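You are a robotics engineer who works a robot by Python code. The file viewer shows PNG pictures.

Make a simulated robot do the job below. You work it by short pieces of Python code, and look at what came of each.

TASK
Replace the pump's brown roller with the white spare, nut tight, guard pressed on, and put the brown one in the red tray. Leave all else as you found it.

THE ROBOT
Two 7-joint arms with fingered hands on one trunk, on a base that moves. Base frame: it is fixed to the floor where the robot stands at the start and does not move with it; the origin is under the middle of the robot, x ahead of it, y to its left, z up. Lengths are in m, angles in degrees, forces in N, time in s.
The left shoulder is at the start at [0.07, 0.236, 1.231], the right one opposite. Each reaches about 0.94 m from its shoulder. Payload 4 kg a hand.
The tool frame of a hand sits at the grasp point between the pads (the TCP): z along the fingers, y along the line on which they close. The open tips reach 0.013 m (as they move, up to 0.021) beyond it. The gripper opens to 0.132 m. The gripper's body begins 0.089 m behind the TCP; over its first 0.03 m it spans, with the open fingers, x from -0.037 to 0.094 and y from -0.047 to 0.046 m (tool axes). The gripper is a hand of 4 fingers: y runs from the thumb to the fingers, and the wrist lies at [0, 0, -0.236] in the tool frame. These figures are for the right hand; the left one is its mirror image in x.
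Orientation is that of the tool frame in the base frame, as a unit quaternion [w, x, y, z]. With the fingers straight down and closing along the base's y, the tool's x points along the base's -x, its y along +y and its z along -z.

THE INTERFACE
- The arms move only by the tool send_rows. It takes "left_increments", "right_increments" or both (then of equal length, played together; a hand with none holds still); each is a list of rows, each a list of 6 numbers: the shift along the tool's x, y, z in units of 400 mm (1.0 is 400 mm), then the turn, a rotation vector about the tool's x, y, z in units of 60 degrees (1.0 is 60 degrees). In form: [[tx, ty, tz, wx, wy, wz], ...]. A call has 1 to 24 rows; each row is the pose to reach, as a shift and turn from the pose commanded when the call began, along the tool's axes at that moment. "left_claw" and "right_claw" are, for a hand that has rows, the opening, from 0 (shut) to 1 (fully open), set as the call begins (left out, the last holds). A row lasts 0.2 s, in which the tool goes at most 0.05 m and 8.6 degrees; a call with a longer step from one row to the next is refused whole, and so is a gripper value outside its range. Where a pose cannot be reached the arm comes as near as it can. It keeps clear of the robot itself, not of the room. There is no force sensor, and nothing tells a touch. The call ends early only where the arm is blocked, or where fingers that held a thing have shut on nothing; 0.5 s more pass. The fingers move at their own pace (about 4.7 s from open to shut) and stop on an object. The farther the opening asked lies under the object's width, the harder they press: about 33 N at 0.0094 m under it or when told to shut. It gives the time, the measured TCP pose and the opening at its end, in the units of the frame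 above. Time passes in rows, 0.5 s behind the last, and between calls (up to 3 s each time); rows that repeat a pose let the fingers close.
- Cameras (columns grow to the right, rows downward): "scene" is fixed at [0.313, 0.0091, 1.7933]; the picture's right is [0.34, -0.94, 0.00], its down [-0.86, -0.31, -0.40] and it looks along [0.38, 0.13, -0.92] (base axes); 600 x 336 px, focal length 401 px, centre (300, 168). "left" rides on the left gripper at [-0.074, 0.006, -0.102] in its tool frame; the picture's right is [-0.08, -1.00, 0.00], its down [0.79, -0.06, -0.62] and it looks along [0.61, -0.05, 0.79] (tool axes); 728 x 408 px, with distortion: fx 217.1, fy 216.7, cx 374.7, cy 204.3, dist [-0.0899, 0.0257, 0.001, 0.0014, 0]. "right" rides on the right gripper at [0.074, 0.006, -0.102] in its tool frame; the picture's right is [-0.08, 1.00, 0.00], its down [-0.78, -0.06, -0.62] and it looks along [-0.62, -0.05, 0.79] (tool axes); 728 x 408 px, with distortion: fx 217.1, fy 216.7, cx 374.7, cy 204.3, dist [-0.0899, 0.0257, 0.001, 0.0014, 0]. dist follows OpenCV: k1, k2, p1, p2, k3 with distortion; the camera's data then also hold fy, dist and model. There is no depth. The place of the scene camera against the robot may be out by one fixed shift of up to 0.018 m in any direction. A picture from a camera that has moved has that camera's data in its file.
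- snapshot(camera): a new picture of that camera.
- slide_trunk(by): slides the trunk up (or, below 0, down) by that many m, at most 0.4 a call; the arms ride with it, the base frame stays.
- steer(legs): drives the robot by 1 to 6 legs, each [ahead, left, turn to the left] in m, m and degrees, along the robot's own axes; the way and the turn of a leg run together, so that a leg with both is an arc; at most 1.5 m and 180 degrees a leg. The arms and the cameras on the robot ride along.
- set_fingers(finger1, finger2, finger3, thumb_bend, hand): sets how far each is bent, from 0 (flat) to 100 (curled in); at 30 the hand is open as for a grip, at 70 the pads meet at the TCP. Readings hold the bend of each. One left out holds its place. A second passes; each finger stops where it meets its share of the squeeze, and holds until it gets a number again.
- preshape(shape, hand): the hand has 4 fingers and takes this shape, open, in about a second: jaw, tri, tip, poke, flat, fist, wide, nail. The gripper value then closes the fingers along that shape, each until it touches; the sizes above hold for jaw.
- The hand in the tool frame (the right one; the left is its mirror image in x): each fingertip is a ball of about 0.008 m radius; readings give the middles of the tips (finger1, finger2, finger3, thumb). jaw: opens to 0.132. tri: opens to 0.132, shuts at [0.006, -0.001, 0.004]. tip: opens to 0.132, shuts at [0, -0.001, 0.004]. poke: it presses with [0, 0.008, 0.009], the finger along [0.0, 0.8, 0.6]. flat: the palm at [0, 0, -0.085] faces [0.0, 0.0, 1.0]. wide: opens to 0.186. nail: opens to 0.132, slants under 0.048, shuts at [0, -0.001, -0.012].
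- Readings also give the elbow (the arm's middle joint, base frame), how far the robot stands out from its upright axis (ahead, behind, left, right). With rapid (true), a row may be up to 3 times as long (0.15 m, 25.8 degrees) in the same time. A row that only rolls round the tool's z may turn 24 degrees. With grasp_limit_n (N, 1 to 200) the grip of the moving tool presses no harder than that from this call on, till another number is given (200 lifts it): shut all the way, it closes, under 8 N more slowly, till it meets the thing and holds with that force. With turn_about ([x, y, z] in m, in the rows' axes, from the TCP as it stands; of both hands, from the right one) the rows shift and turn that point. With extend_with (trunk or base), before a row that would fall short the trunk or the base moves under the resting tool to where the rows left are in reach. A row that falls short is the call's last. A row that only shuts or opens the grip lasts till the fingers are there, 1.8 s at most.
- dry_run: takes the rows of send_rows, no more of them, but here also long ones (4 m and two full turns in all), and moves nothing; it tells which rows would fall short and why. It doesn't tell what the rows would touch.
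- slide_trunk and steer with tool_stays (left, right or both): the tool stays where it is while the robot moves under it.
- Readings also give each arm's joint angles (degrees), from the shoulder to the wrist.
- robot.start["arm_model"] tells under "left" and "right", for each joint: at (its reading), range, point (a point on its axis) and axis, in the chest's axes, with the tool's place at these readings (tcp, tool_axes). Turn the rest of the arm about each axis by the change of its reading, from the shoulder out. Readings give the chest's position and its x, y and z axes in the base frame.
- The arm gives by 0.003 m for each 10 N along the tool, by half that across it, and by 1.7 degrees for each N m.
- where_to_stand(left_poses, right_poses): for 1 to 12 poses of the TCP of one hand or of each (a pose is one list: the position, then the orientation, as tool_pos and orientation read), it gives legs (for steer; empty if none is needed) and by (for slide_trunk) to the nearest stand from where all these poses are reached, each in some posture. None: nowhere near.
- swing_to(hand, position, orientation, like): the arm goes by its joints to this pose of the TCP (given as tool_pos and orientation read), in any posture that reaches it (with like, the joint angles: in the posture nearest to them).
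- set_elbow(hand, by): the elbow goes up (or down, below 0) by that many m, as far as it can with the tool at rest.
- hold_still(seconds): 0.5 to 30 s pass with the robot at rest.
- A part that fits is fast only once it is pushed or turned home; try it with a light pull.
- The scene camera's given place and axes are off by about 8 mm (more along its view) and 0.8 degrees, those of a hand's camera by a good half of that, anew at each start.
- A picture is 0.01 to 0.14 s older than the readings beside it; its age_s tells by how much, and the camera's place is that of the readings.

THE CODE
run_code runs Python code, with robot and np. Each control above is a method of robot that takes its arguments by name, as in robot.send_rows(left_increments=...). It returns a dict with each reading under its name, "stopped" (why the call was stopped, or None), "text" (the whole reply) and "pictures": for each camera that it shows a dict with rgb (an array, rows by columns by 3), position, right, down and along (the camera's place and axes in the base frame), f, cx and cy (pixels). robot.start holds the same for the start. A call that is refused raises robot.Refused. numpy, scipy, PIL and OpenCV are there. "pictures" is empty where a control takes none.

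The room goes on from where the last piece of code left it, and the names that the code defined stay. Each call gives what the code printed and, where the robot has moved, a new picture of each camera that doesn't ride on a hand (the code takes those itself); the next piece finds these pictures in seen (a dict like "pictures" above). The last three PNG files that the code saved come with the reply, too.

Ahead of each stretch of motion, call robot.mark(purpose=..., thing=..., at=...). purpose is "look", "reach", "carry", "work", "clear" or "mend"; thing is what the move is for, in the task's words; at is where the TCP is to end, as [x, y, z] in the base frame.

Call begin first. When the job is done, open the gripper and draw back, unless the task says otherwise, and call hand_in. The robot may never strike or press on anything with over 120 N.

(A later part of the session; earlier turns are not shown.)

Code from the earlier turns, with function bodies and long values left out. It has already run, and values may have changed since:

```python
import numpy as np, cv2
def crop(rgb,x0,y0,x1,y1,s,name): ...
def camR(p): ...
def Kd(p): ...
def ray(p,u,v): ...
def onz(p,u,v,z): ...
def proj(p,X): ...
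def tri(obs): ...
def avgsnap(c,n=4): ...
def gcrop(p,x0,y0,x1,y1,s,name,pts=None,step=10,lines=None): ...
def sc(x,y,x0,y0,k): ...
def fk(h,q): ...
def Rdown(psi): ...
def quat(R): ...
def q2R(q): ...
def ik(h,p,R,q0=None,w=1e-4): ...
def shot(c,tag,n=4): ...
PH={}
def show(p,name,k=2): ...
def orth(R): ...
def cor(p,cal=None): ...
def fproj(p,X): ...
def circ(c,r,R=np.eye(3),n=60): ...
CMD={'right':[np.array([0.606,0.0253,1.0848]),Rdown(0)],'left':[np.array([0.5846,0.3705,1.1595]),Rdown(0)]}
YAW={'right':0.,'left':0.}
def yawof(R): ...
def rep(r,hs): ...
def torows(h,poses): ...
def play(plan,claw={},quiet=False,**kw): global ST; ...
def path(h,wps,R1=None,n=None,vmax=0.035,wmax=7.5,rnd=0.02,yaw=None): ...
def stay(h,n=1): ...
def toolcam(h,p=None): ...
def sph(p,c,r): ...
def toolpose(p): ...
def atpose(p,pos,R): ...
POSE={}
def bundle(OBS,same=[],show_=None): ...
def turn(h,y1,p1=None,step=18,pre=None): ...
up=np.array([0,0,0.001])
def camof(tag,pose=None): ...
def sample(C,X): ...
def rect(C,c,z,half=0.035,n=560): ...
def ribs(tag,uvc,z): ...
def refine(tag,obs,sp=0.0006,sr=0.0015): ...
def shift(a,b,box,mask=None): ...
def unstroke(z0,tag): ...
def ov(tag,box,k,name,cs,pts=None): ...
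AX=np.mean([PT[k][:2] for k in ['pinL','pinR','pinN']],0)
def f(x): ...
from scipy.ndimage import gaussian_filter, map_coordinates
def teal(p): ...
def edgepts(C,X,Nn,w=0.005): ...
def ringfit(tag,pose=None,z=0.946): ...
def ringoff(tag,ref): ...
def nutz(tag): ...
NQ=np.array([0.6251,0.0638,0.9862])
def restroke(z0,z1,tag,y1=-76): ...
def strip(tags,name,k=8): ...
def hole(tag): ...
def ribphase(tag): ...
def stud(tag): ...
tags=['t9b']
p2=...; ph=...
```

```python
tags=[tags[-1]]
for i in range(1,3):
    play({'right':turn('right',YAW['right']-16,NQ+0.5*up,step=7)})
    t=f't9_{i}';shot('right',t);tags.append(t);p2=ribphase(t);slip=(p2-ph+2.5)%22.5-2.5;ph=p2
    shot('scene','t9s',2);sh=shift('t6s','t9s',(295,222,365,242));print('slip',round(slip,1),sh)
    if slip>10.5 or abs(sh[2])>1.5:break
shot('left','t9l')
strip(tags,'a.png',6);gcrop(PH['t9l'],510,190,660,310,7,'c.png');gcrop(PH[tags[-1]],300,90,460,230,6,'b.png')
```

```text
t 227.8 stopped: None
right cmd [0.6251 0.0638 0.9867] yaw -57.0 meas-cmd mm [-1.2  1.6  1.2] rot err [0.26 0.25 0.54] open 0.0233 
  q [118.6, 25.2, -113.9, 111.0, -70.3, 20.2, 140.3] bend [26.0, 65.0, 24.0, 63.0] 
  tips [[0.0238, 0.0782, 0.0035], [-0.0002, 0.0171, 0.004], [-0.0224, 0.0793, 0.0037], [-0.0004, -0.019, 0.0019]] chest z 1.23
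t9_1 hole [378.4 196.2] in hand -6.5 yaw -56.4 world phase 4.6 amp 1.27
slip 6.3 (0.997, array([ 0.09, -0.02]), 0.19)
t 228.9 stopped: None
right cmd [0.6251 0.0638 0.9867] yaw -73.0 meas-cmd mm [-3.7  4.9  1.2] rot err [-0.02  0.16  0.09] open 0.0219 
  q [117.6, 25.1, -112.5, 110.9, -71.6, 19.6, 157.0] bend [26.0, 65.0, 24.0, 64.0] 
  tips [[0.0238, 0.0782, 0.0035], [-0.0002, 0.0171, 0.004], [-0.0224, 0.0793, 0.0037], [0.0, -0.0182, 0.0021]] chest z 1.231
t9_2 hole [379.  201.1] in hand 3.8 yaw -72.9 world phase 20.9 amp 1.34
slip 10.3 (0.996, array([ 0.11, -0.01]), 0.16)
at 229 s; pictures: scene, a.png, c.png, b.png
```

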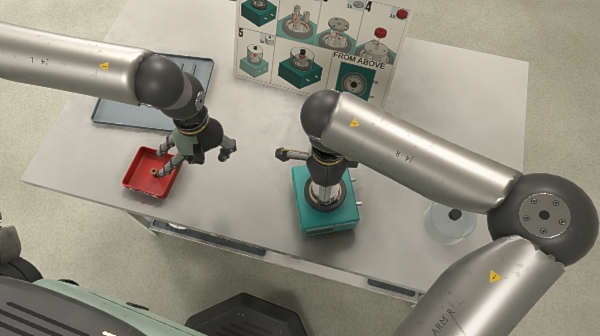

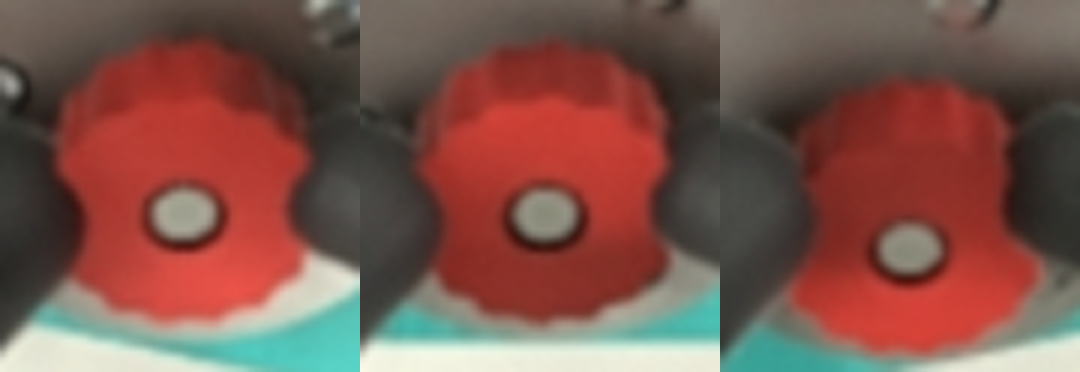

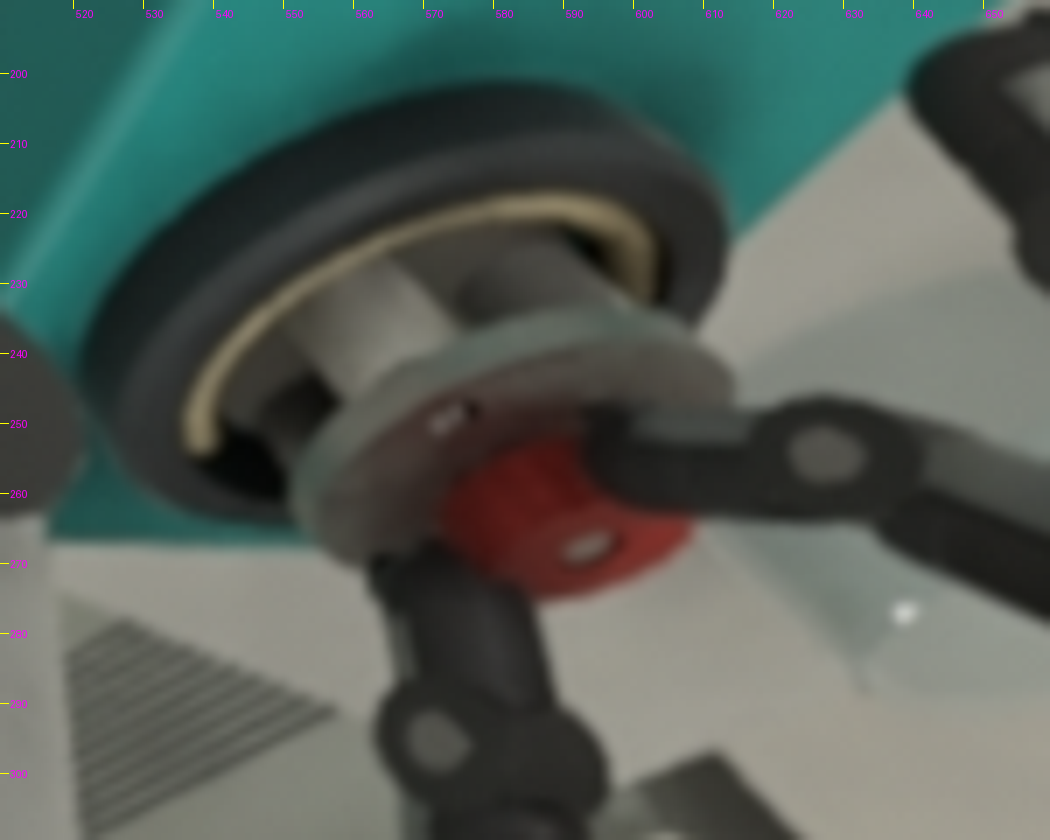

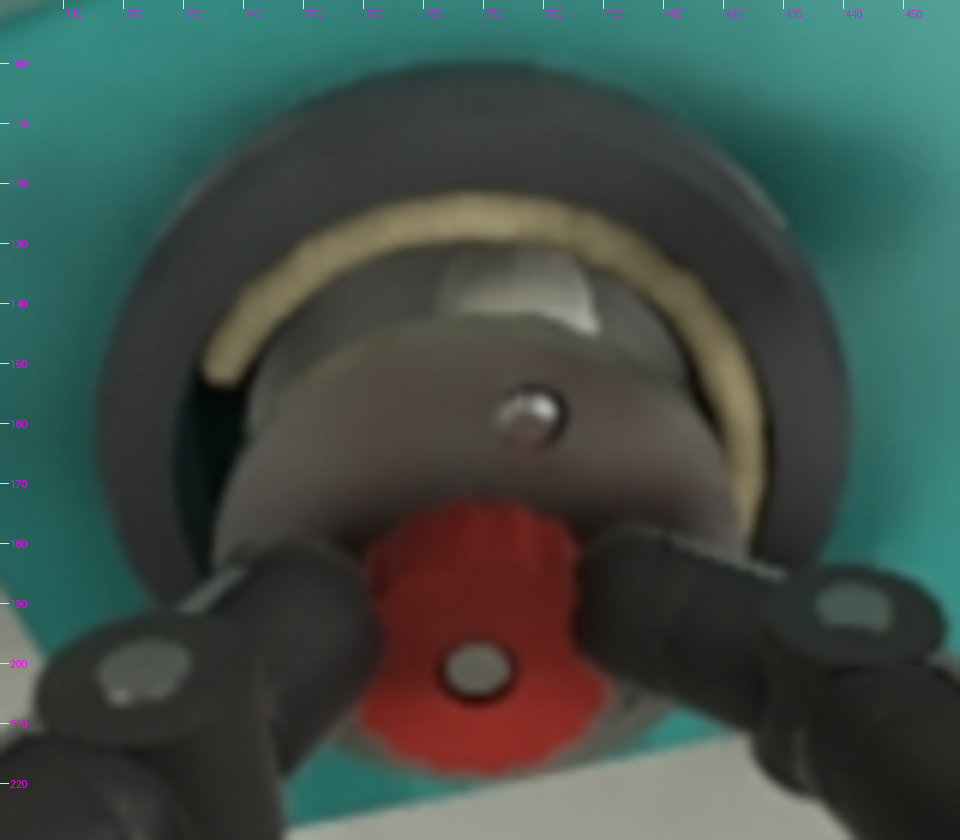

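```python
robot.mark(purpose="clear",thing="nut",at=[*AX,1.012])
play({'right':stay('right',1)},claw={'right':0.040})
shot('right','r60');ribphase('r60')
play({'right':path('right',[NQ+24*up],n=3)})
shot('right','r61')
G=tri([(camof('r9'),376.4,198.6),(camof('r34'),335.5,36),(camof('l34'),605,228.3)]);print(G)
GK=G[0]
robot.mark(purpose="reach",thing="guard",at=[GK[0],GK[1],0.9345])
play({'right':path('right',[[0.63,0.04,1.03],[GK[0]+0.0005,GK[1],1.0],[GK[0]+0.0005,GK[1],0.958]],yaw=-35,rnd=0.03,n=13)},claw={'right':0.036})
print(toolpose(shot('right','r62'))[0]);shot('left','l62');shot('scene','s62')
print(shift('s6','s62',(285,150,370,242)))
gcrop(PH['r61'],300,80,460,220,7,'a.png');gcrop(PH['l62'],510,190,660,310,7,'c.png')
ov('r62',(320,130,440,230),8,'b.png',[circ(GK,0.011)])
```

```text
t 230.5 stopped: None
right cmd [0.6251 0.0638 0.9867] yaw -73.0 meas-cmd mm [-0.3  1.4  0.7] rot err [-0.05  0.32 -0.01] open 0.0425 
  q [117.7, 25.4, -112.5, 110.9, -71.8, 19.7, 156.7] bend [2.0, 58.0, 2.0, 58.0] 
  tips [[0.0227, 0.1022, -0.0119], [0.0004, 0.0293, 0.0051], [-0.0229, 0.1018, -0.0126], [0.0004, -0.0297, 0.0036]] chest z 1.2315
r60 hole [379.7 195.4] in hand 3.6 yaw -73.0 world phase 20.6 amp 1.40
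t 232.2 stopped: None
right cmd [0.6251 0.0638 1.0102] yaw -73.0 meas-cmd mm [-1.3  2.9  0.2] rot err [-0.05  0.32 -0.01] open 0.0425 
  q [120.5, 25.4, -112.0, 110.8, -72.7, 22.7, 156.5] bend [2.0, 58.0, 1.0, 58.0] 
  tips [[0.0227, 0.1022, -0.0119], [0.0004, 0.0293, 0.0051], [-0.0229, 0.1018, -0.0126], [0.0004, -0.0297, 0.0036]] chest z 1.231
(array([ 0.67640168, -0.21951047,  0.93935062]), [0.0007, 0.0007, 0.0002])
t 235.8 stopped: None
right cmd [ 0.6769 -0.2195  0.958 ] yaw -35.0 meas-cmd mm [-0.2  1.   0.2] rot err [0.07 0.22 0.09] open 0.0365 
  q [124.9, 51.4, -134.9, 97.0, -71.2, 18.8, 75.2] bend [2.0, 59.0, 3.0, 59.0] 
  tips [[0.0227, 0.1022, -0.0119], [0.0002, 0.026, 0.005], [-0.0233, 0.1005, -0.0097], [0.0004, -0.0265, 0.0031]] chest z 1.2306
[ 0.67699147 -0.21860366  0.95789809]
(0.998, array([-0.  , -0.03]), -0.02)
at 236 s; pictures: scene, a.png, c.png, b.png
```

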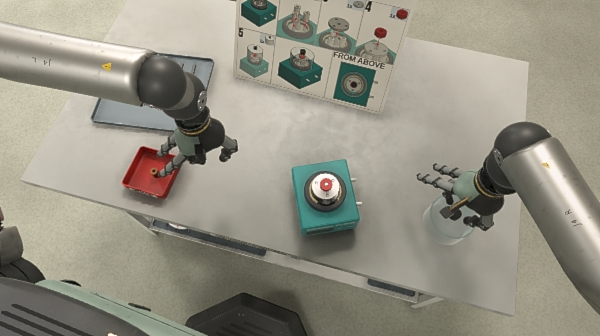

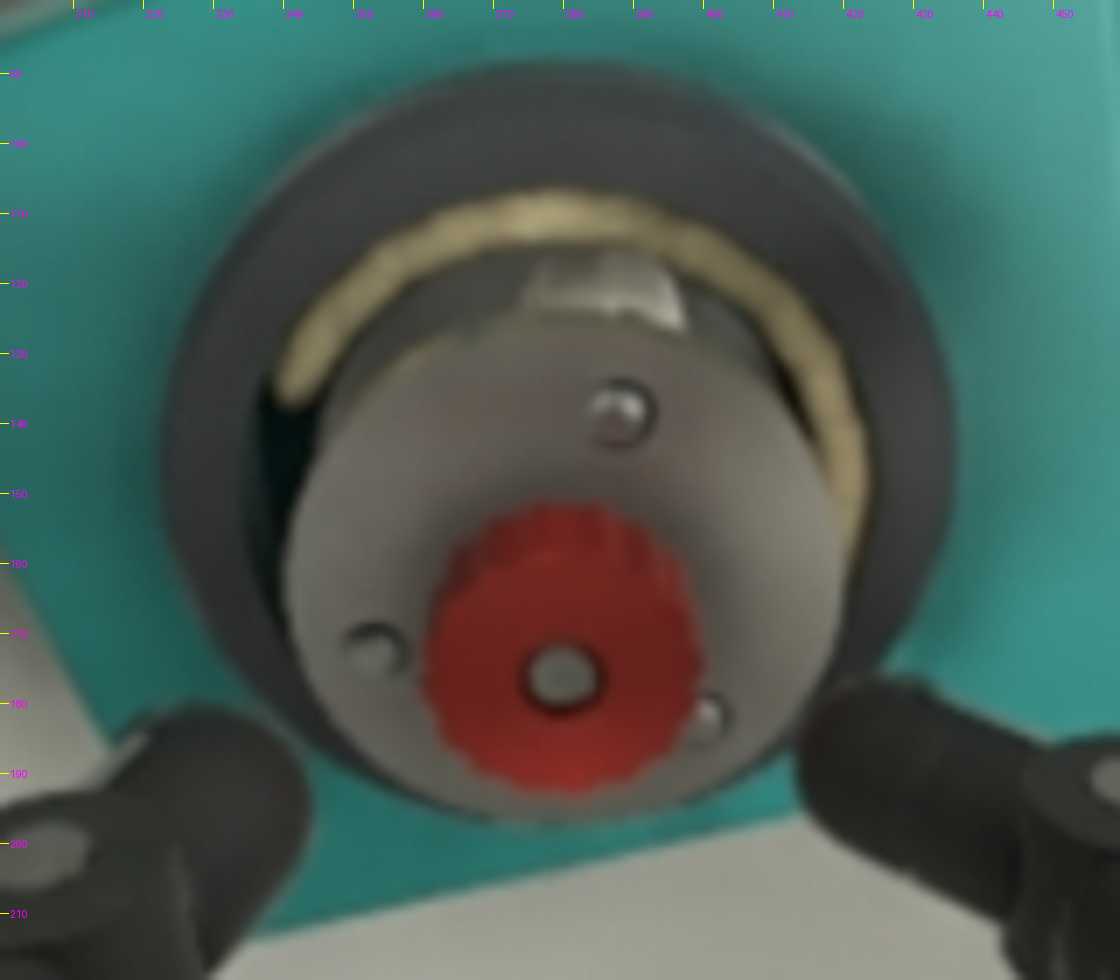

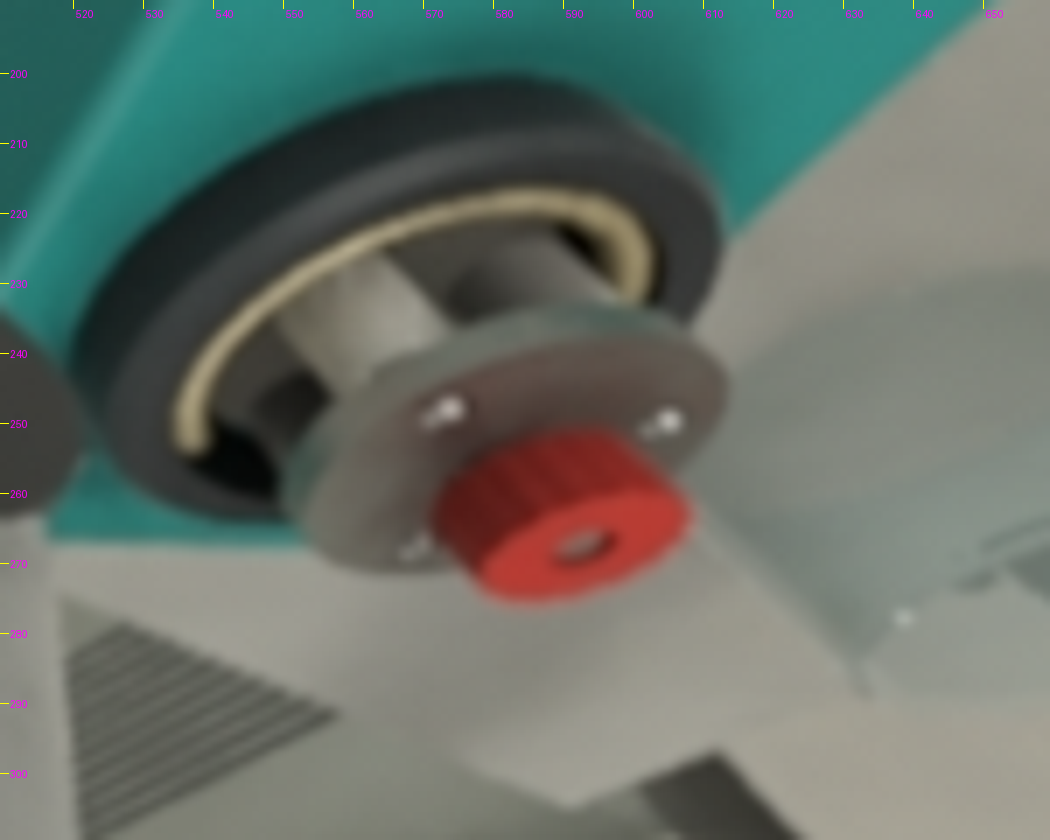

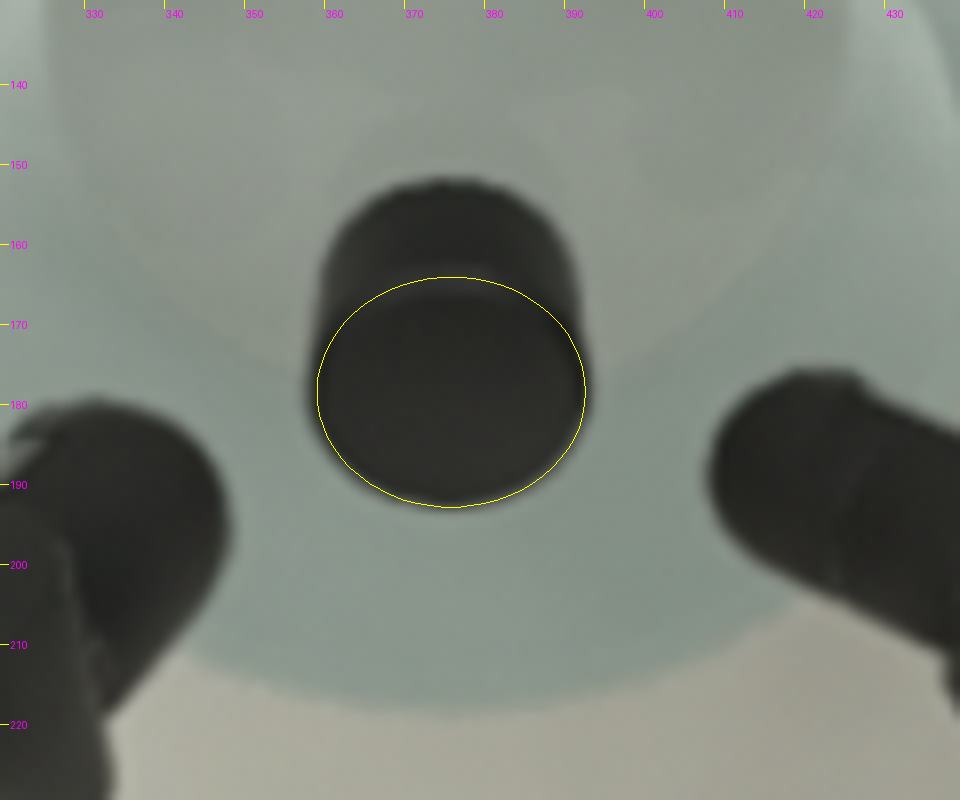

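```python
play({'right':path('right',[[0.6765,-0.2204,0.9358]],n=5)})
print(toolpose(shot('right','r63'))[0])
gcrop(PH['r63'],320,140,440,230,7,'a.png')
def knob(tag):
    im=PH[tag]['rgb'].astype(float).mean(2);row=im[197,352:404];th=(row.min()+np.percentile(row,90))/2;u=np.where(row<th)[0]+352
    col=im[150:225,377];th=(col.min()+col.max())/2;v=np.where(col<th)[0]+150;return u.min(),u.max(),v.min(),v.max()
print(knob('r63'),knob('r9'))
k=knob('r63')
assert abs((k[0]+k[1])/2-377.6)<2.5 and abs((k[2]+k[3])/2-189.3)<2.5
play({'right':stay('right',1)},claw={'right':0.005})
print(toolpose(shot('right','r64'))[0])
robot.mark(purpose="carry",thing="guard",at=[*AX,1.009])
p0=CMD['right'][0]
play({'right':path('right',[[p0[0],p0[1],1.02],[0.66,-0.12,1.09],[*AX,1.10],[*AX,1.036]],yaw=0,rnd=0.025,n=22)})
print(toolpose(shot('right','r65'))[0]);shot('left','l65')
gcrop(PH['r65'],280,50,475,250,5,'b.png');gcrop(PH['l65'],490,170,720,350,5,'c.png')
```

```text
t 237.1 stopped: None
right cmd [ 0.6765 -0.2204  0.9358] yaw -35.0 meas-cmd mm [ 1.1  1.1 -0.7] rot err [0.07 0.22 0.09] open 0.0365 
  q [119.8, 52.9, -131.1, 96.2, -71.7, 15.5, 74.4] bend [2.0, 59.0, 3.0, 59.0] 
  tips [[0.0227, 0.1022, -0.0119], [0.0002, 0.026, 0.005], [-0.0233, 0.1005, -0.0097], [0.0004, -0.0265, 0.0031]] chest z 1.231
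[ 0.67610782 -0.21979668  0.93559911]
(np.int64(359), np.int64(398), np.int64(167), np.int64(212)) (np.int64(356), np.int64(396), np.int64(167), np.int64(213))
t 238.4 stopped: None
right cmd [ 0.6765 -0.2204  0.9358] yaw -35.0 meas-cmd mm [ 1.1  1.  -0.8] rot err [0.07 0.22 0.09] open 0.0209 
  q [119.8, 53.0, -131.2, 96.3, -71.6, 15.5, 74.4] bend [10.0, 65.0, 14.0, 64.0] 
  tips [[0.0236, 0.0941, -0.0047], [-0.0002, 0.0172, 0.0049], [-0.0231, 0.0906, -0.0025], [-0.0007, -0.0183, 0.0017]] chest z 1.231
[ 0.67607858 -0.21988386  0.93545483]
t 243.9 stopped: None
right cmd [0.6253 0.0639 1.036 ] yaw 0.0 meas-cmd mm [-0.2  0.8  1.4] rot err [-0.11  0.34 -0.11] open 0.0209 
  q [128.5, 23.6, -118.0, 110.9, -67.2, 28.8, 84.4] bend [22.0, 65.0, 26.0, 64.0] 
  tips [[0.0228, 0.0826, 0.0025], [-0.0002, 0.0172, 0.0049], [-0.0233, 0.0775, 0.0039], [-0.0007, -0.0183, 0.0017]] chest z 1.2315
[0.62454755 0.0641545  1.03762207]
at 244 s; pictures: scene, a.png, b.png, c.png
```

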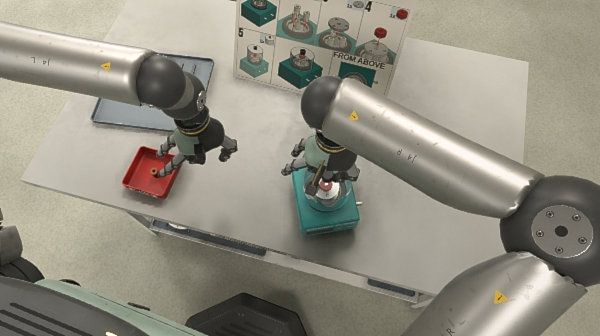

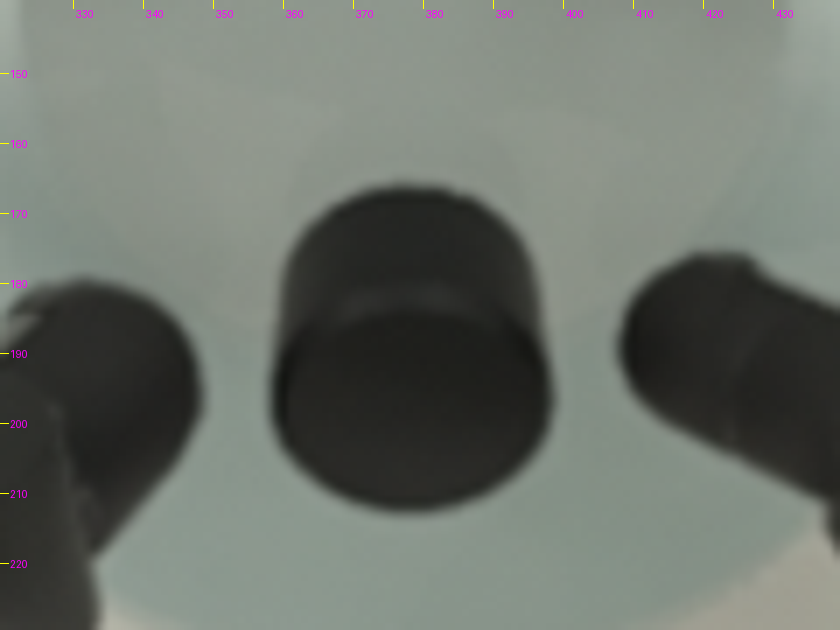

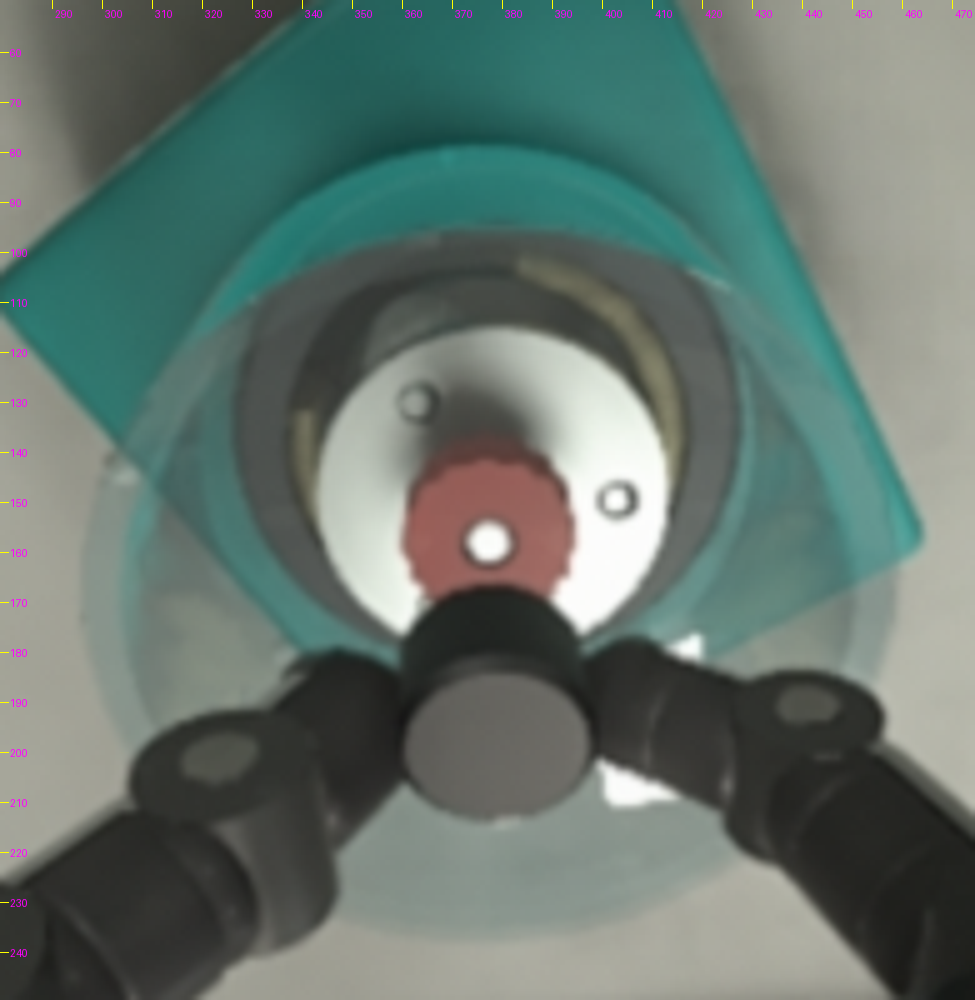

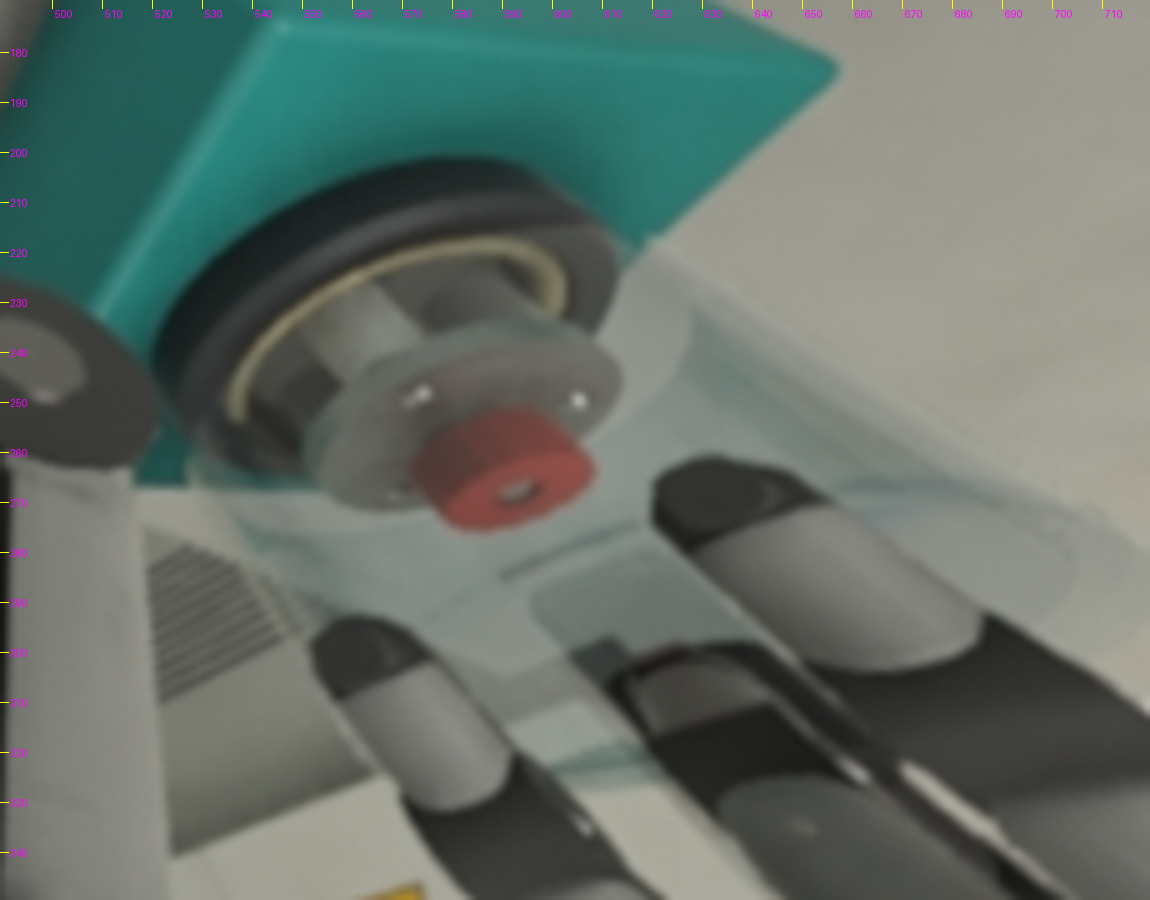

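```python
refine('r65',[('shaft',(377.3,157.9)),('pinL',(402.8,149.6)),('pinN',(362.9,130))])
refine('r4',[('pinL',(405.7,163.3)),('pinN',(359.3,142))])
def arc(tag):
    im=gaussian_filter(PH[tag]['rgb'].astype(float)[...,1],0.8);U=np.arange(338,416,2);V=[]
    for u in U:
        v0=int(78+(u-377)**2/105);g=np.gradient(im[v0-4:v0+6,u]);i=np.argmax(g[1:-1])+1;V.append(v0-4+i+0.5*(g[i-1]-g[i+1])/(g[i-1]-2*g[i]+g[i+1]))
    c=np.polyfit(U,V,2);u=-c[1]/2/c[0];return round(u,2),round(np.polyval(c,u),2),round(np.std(np.polyval(c,U)-V),2)
for t in ['r3','r4','r5','r64','r65']:print(t,arc(t))
tc=cor(toolcam('right',PH['r65']))
B={t:POSE[t][0]+POSE[t][1]@onz(tc,*arc(t)[:2],0.0765) for t in ['r3','r4','r65']};print(B,(B['r65']-B['r4'])*1000)
```

```text
r65 pose [0.6244 0.0639 1.0375] d [-0.1 -0.3 -0.1 -0.3  0.1  0.2] res [ 0.3  0.  -0.2 -0.3 -0.2  0.2]
r4 pose [0.6259 0.0645 1.0089] d [ 0.4 -0.5  0.1 -0.1 -0.1 -0. ] res [-0.2  0.1  0.   0.1]
r3 (np.float64(376.92), np.float64(78.36), np.float64(0.16))
r4 (np.float64(376.55), np.float64(78.11), np.float64(0.16))
r5 (np.float64(375.34), np.float64(77.42), np.float64(0.15))
r64 (np.float64(375.64), np.float64(78.9), np.float64(0.26))
r65 (np.float64(375.31), np.float64(78.62), np.float64(0.14))
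{'r3': array([0.57355731, 0.067537  , 0.93357562]), 'r4': array([0.57379491, 0.06766482, 0.93248851]), 'r65': array([0.57230929, 0.06593589, 0.96123908])} [-1.48562337 -1.72893121 28.75056866]
at 244 s; pictures: none, as the robot has not moved
```

```python
g0=CMD['right'][0].copy();GX=g0[:2]+[0.0012,0.0014]
play({'right':path('right',[[*GX,1.029],[*GX,1.017]],n=6,rnd=0.002)})
print(toolpose(shot('right','r66'))[0]);shot('left','l66');print(arc('r66'))
gcrop(PH['r66'],280,50,475,250,5,'b.png');gcrop(PH['l66'],490,170,720,350,5,'c.png')
```

```text
t 245.6 stopped: None
right cmd [0.6265 0.0653 1.017 ] yaw 0.0 meas-cmd mm [0.4 1.6 1.7] rot err [-0.11  0.34 -0.11] open 0.0209 
  q [126.2, 23.2, -118.4, 110.9, -66.3, 26.4, 85.0] bend [22.0, 65.0, 26.0, 64.0] 
  tips [[0.0228, 0.0826, 0.0025], [-0.0002, 0.0172, 0.0049], [-0.0233, 0.0775, 0.0039], [-0.0007, -0.0183, 0.0017]] chest z 1.2314
[0.62642626 0.06661372 1.01795908]
(np.float64(375.22), np.float64(78.55), np.float64(0.16))
at 246 s; pictures: scene, b.png, c.png
```

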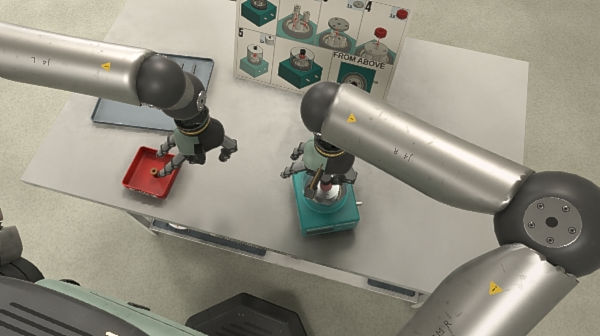

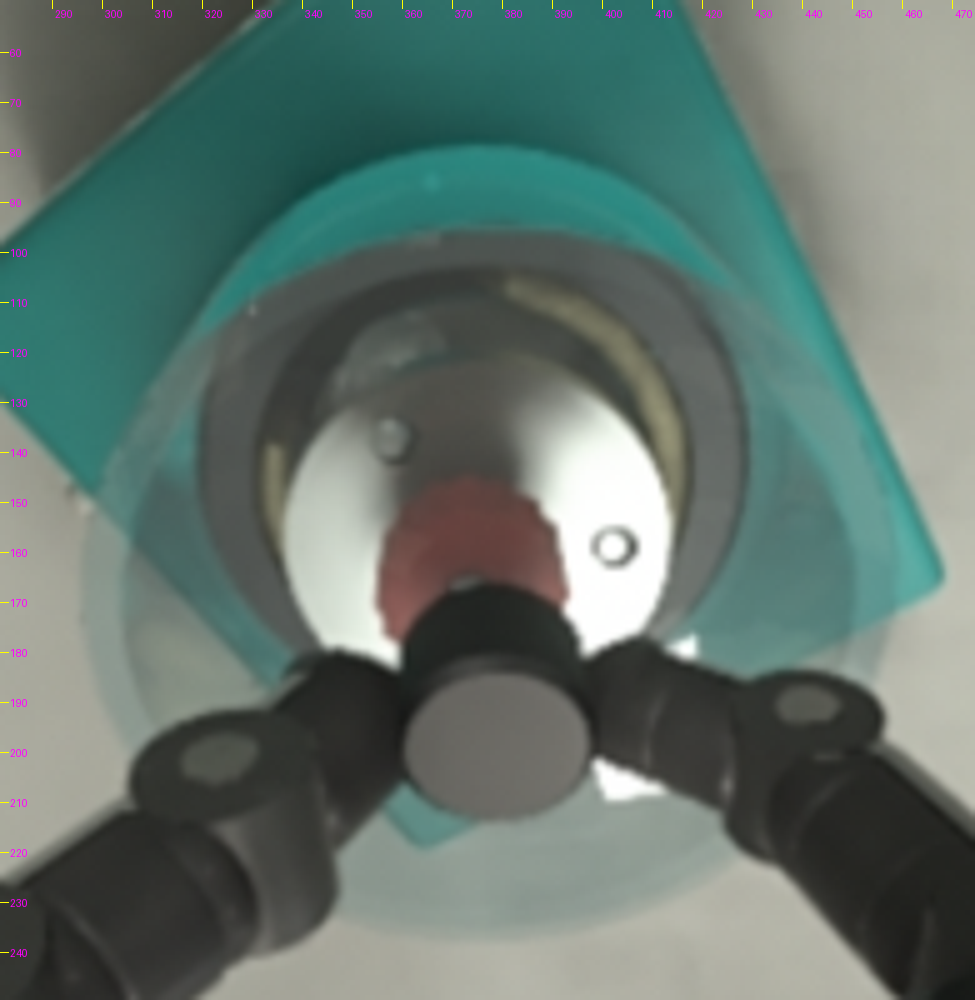

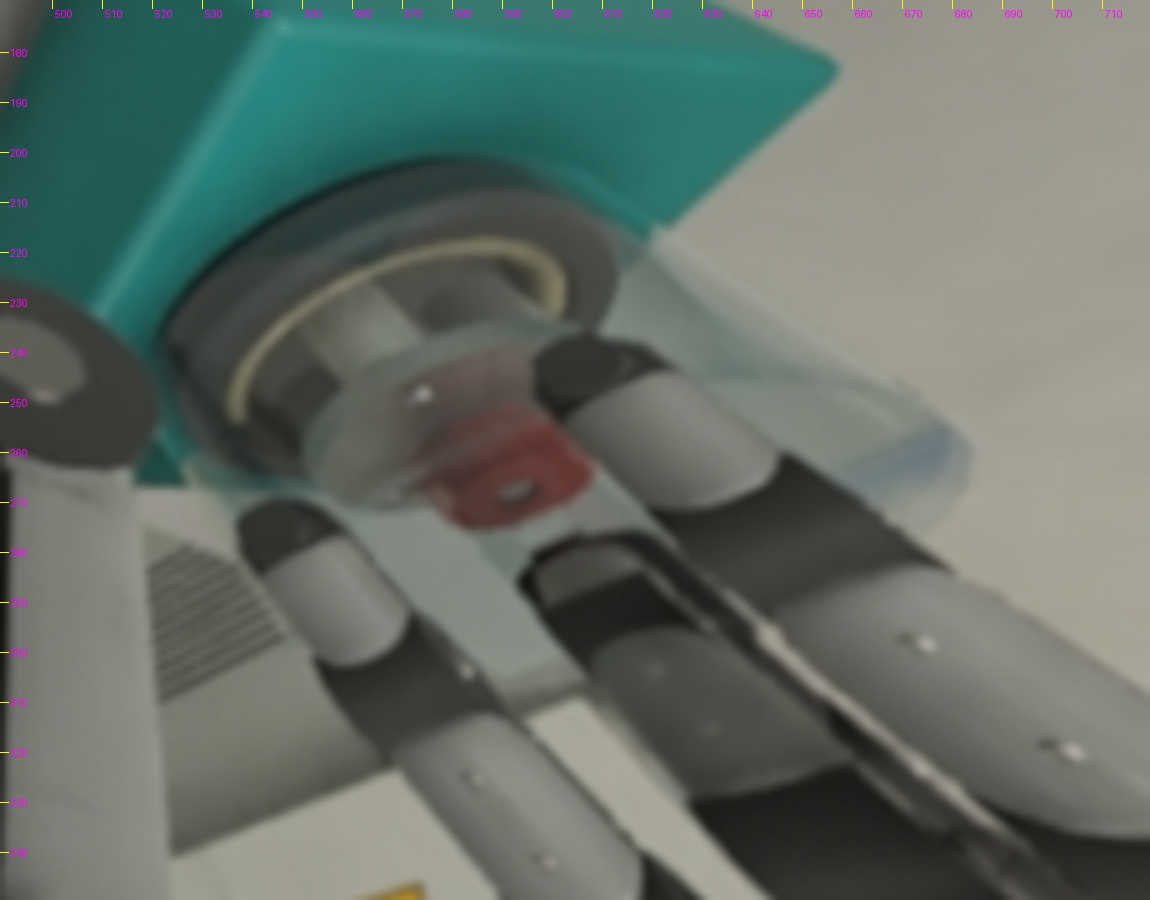

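```python
robot.mark(purpose="work",thing="guard",at=[*AX,1.008])
GP=np.array([0.6256,0.0632])
play({'right':path('right',[[*GP,1.010],[*GP,1.000]],n=8,rnd=0.002)})
print(toolpose(shot('right','r67'))[0]);shot('left','l67');print(arc('r67'))
gcrop(PH['r4'],280,50,475,250,5,'a.png');gcrop(PH['r67'],280,50,475,250,5,'b.png');gcrop(PH['l67'],490,170,720,350,5,'c.png')
```

```text
t 247.3 stopped: None
right cmd [0.6256 0.0632 1.    ] yaw 0.0 meas-cmd mm [0.3 1.1 9.2] rot err [ 0.    0.   -0.11] open 0.0214 
  q [125.0, 23.6, -118.8, 111.1, -65.8, 24.7, 84.9] bend [22.0, 66.0, 26.0, 64.0] 
  tips [[0.0228, 0.0826, 0.0025], [0.0, 0.0163, 0.0046], [-0.0233, 0.0775, 0.0039], [-0.0007, -0.0183, 0.0017]] chest z 1.231
[0.62539322 0.063621   1.0089996 ]
(np.float64(377.41), np.float64(78.4), np.float64(0.15))
at 247 s; pictures: scene, a.png, b.png, c.png
```

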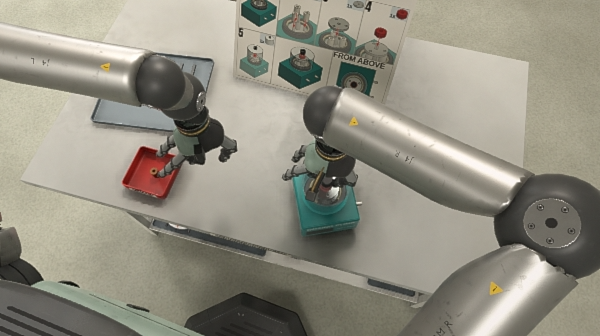

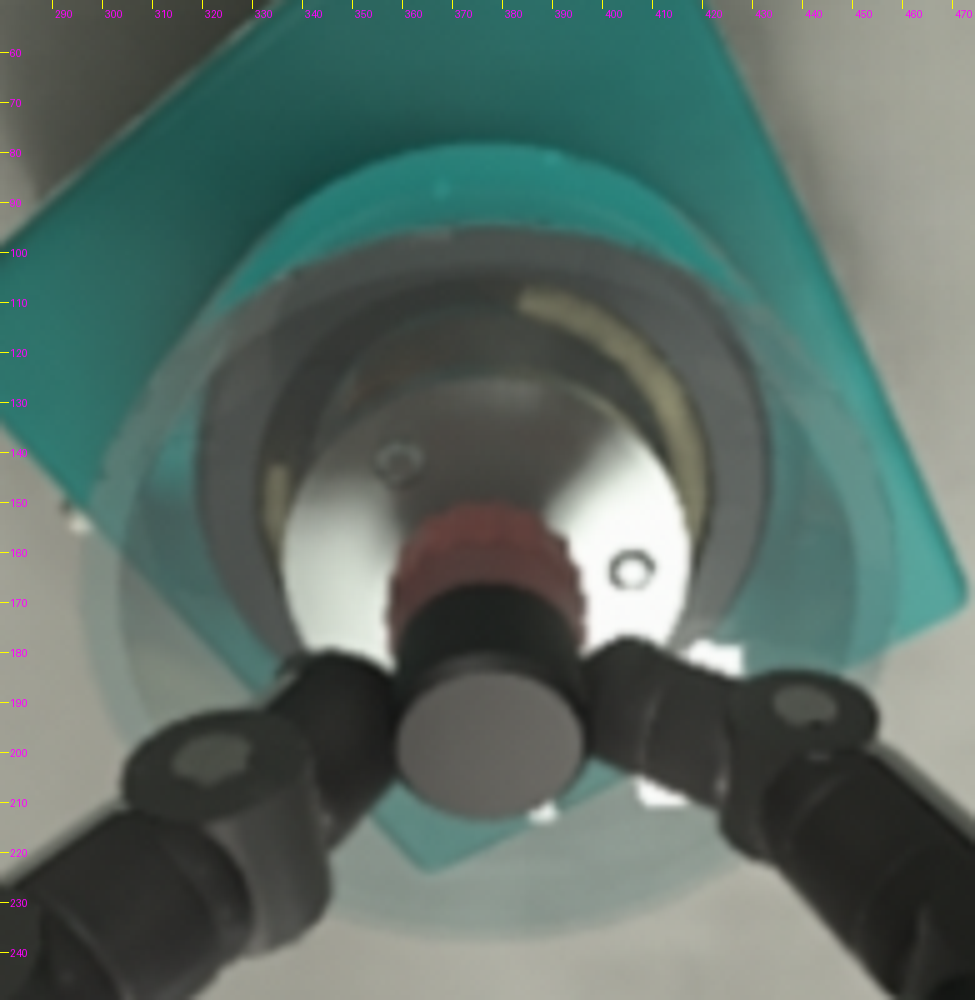

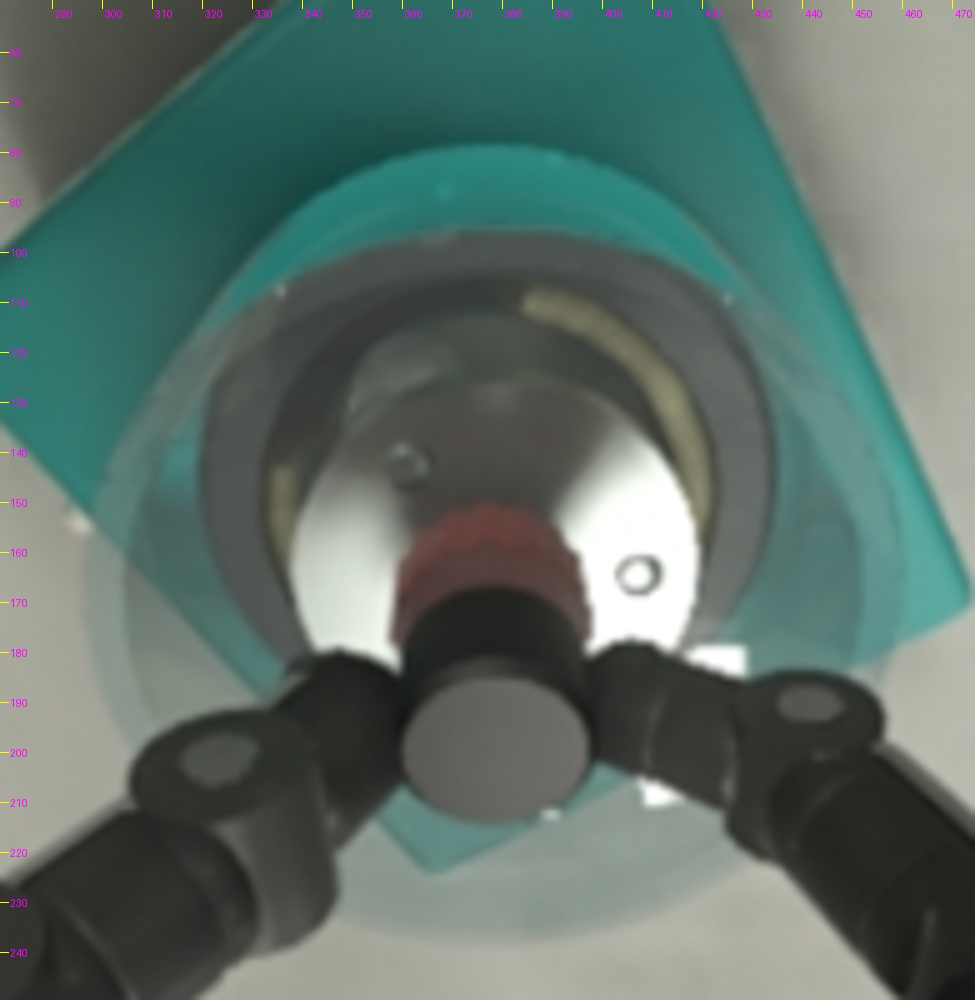

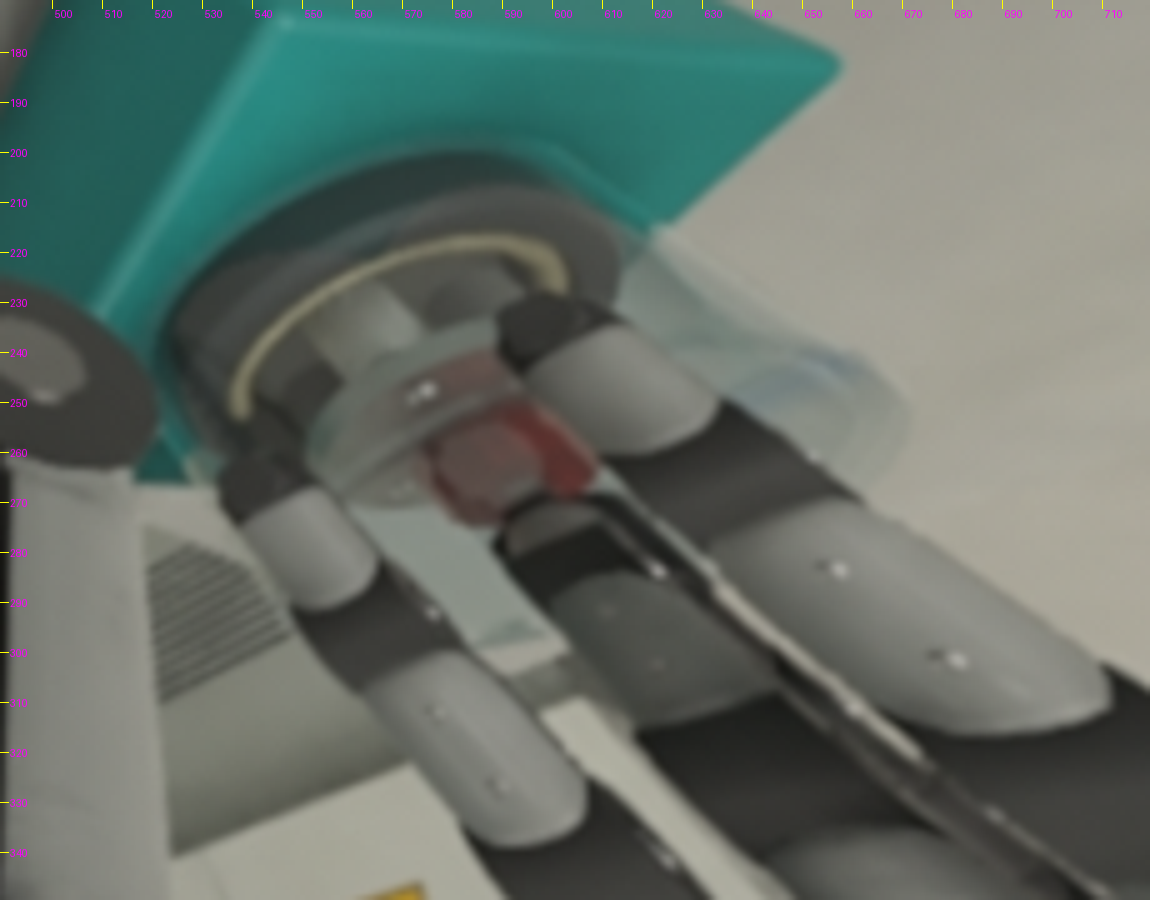

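```python
play({'right':path('right',[[*GP,1.0118]],n=5)})
print(toolpose(shot('right','r68'))[0]);shot('left','l68');print(arc('r68'))
gcrop(PH['r68'],280,50,475,250,5,'b.png');gcrop(PH['l68'],490,170,720,350,5,'c.png')
def gshift(a,b,box):
    x0,y0,x1,y1=box;f=lambda t:PH[t]['rgb'][y0:y1,x0:x1].astype(np.float32).mean(2)
    cc,W=cv2.findTransformECC(f(a),f(b),np.eye(2,3,dtype=np.float32),cv2.MOTION_TRANSLATION,(3,200,1e-6),None,1);return round(cc,3),W[:,2].round(2)
for nm,bx in [('pump corner',(635,170,668,200)),('tube',(560,210,610,228)),('guard top',(645,235,680,272)),('finger',(535,262,575,300))]:print(nm,gshift('l67','l68',bx))
for nm,bx in [('knob',(360,160,398,220)),('pin',(398,155,416,173)),('pumpcorner',(455,150,480,180))]:print(nm,gshift('r67','r68',bx))
```

```text
t 248.6 stopped: None
right cmd [0.6256 0.0632 1.0118] yaw 0.0 meas-cmd mm [-1.3  0.4 -1.9] rot err [ 0.11  0.34 -0.11] open 0.0207 
  q [125.8, 23.4, -119.5, 111.5, -65.1, 25.5, 85.2] bend [22.0, 65.0, 26.0, 64.0] 
  tips [[0.0228, 0.0826, 0.0025], [0.0, 0.0163, 0.0046], [-0.0233, 0.0775, 0.0039], [-0.0004, -0.0186, 0.0033]] chest z 1.2313
[0.62477627 0.06343726 1.00967703]
(np.float64(377.28), np.float64(78.86), np.float64(0.19))
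pump corner (0.972, array([-0.61,  1.2 ], dtype=float32))
tube (0.907, array([-0.5 ,  1.11], dtype=float32))
guard top (0.992, array([-1.55,  1.59], dtype=float32))
finger (0.983, array([0.02, 2.6 ], dtype=float32))
knob (0.966, array([-0.34, -0.93], dtype=float32))
pin (0.693, array([-0.27, -0.08], dtype=float32))
pumpcorner (0.976, array([-0.64,  0.13], dtype=float32))
at 249 s; pictures: scene, b.png, c.png
```

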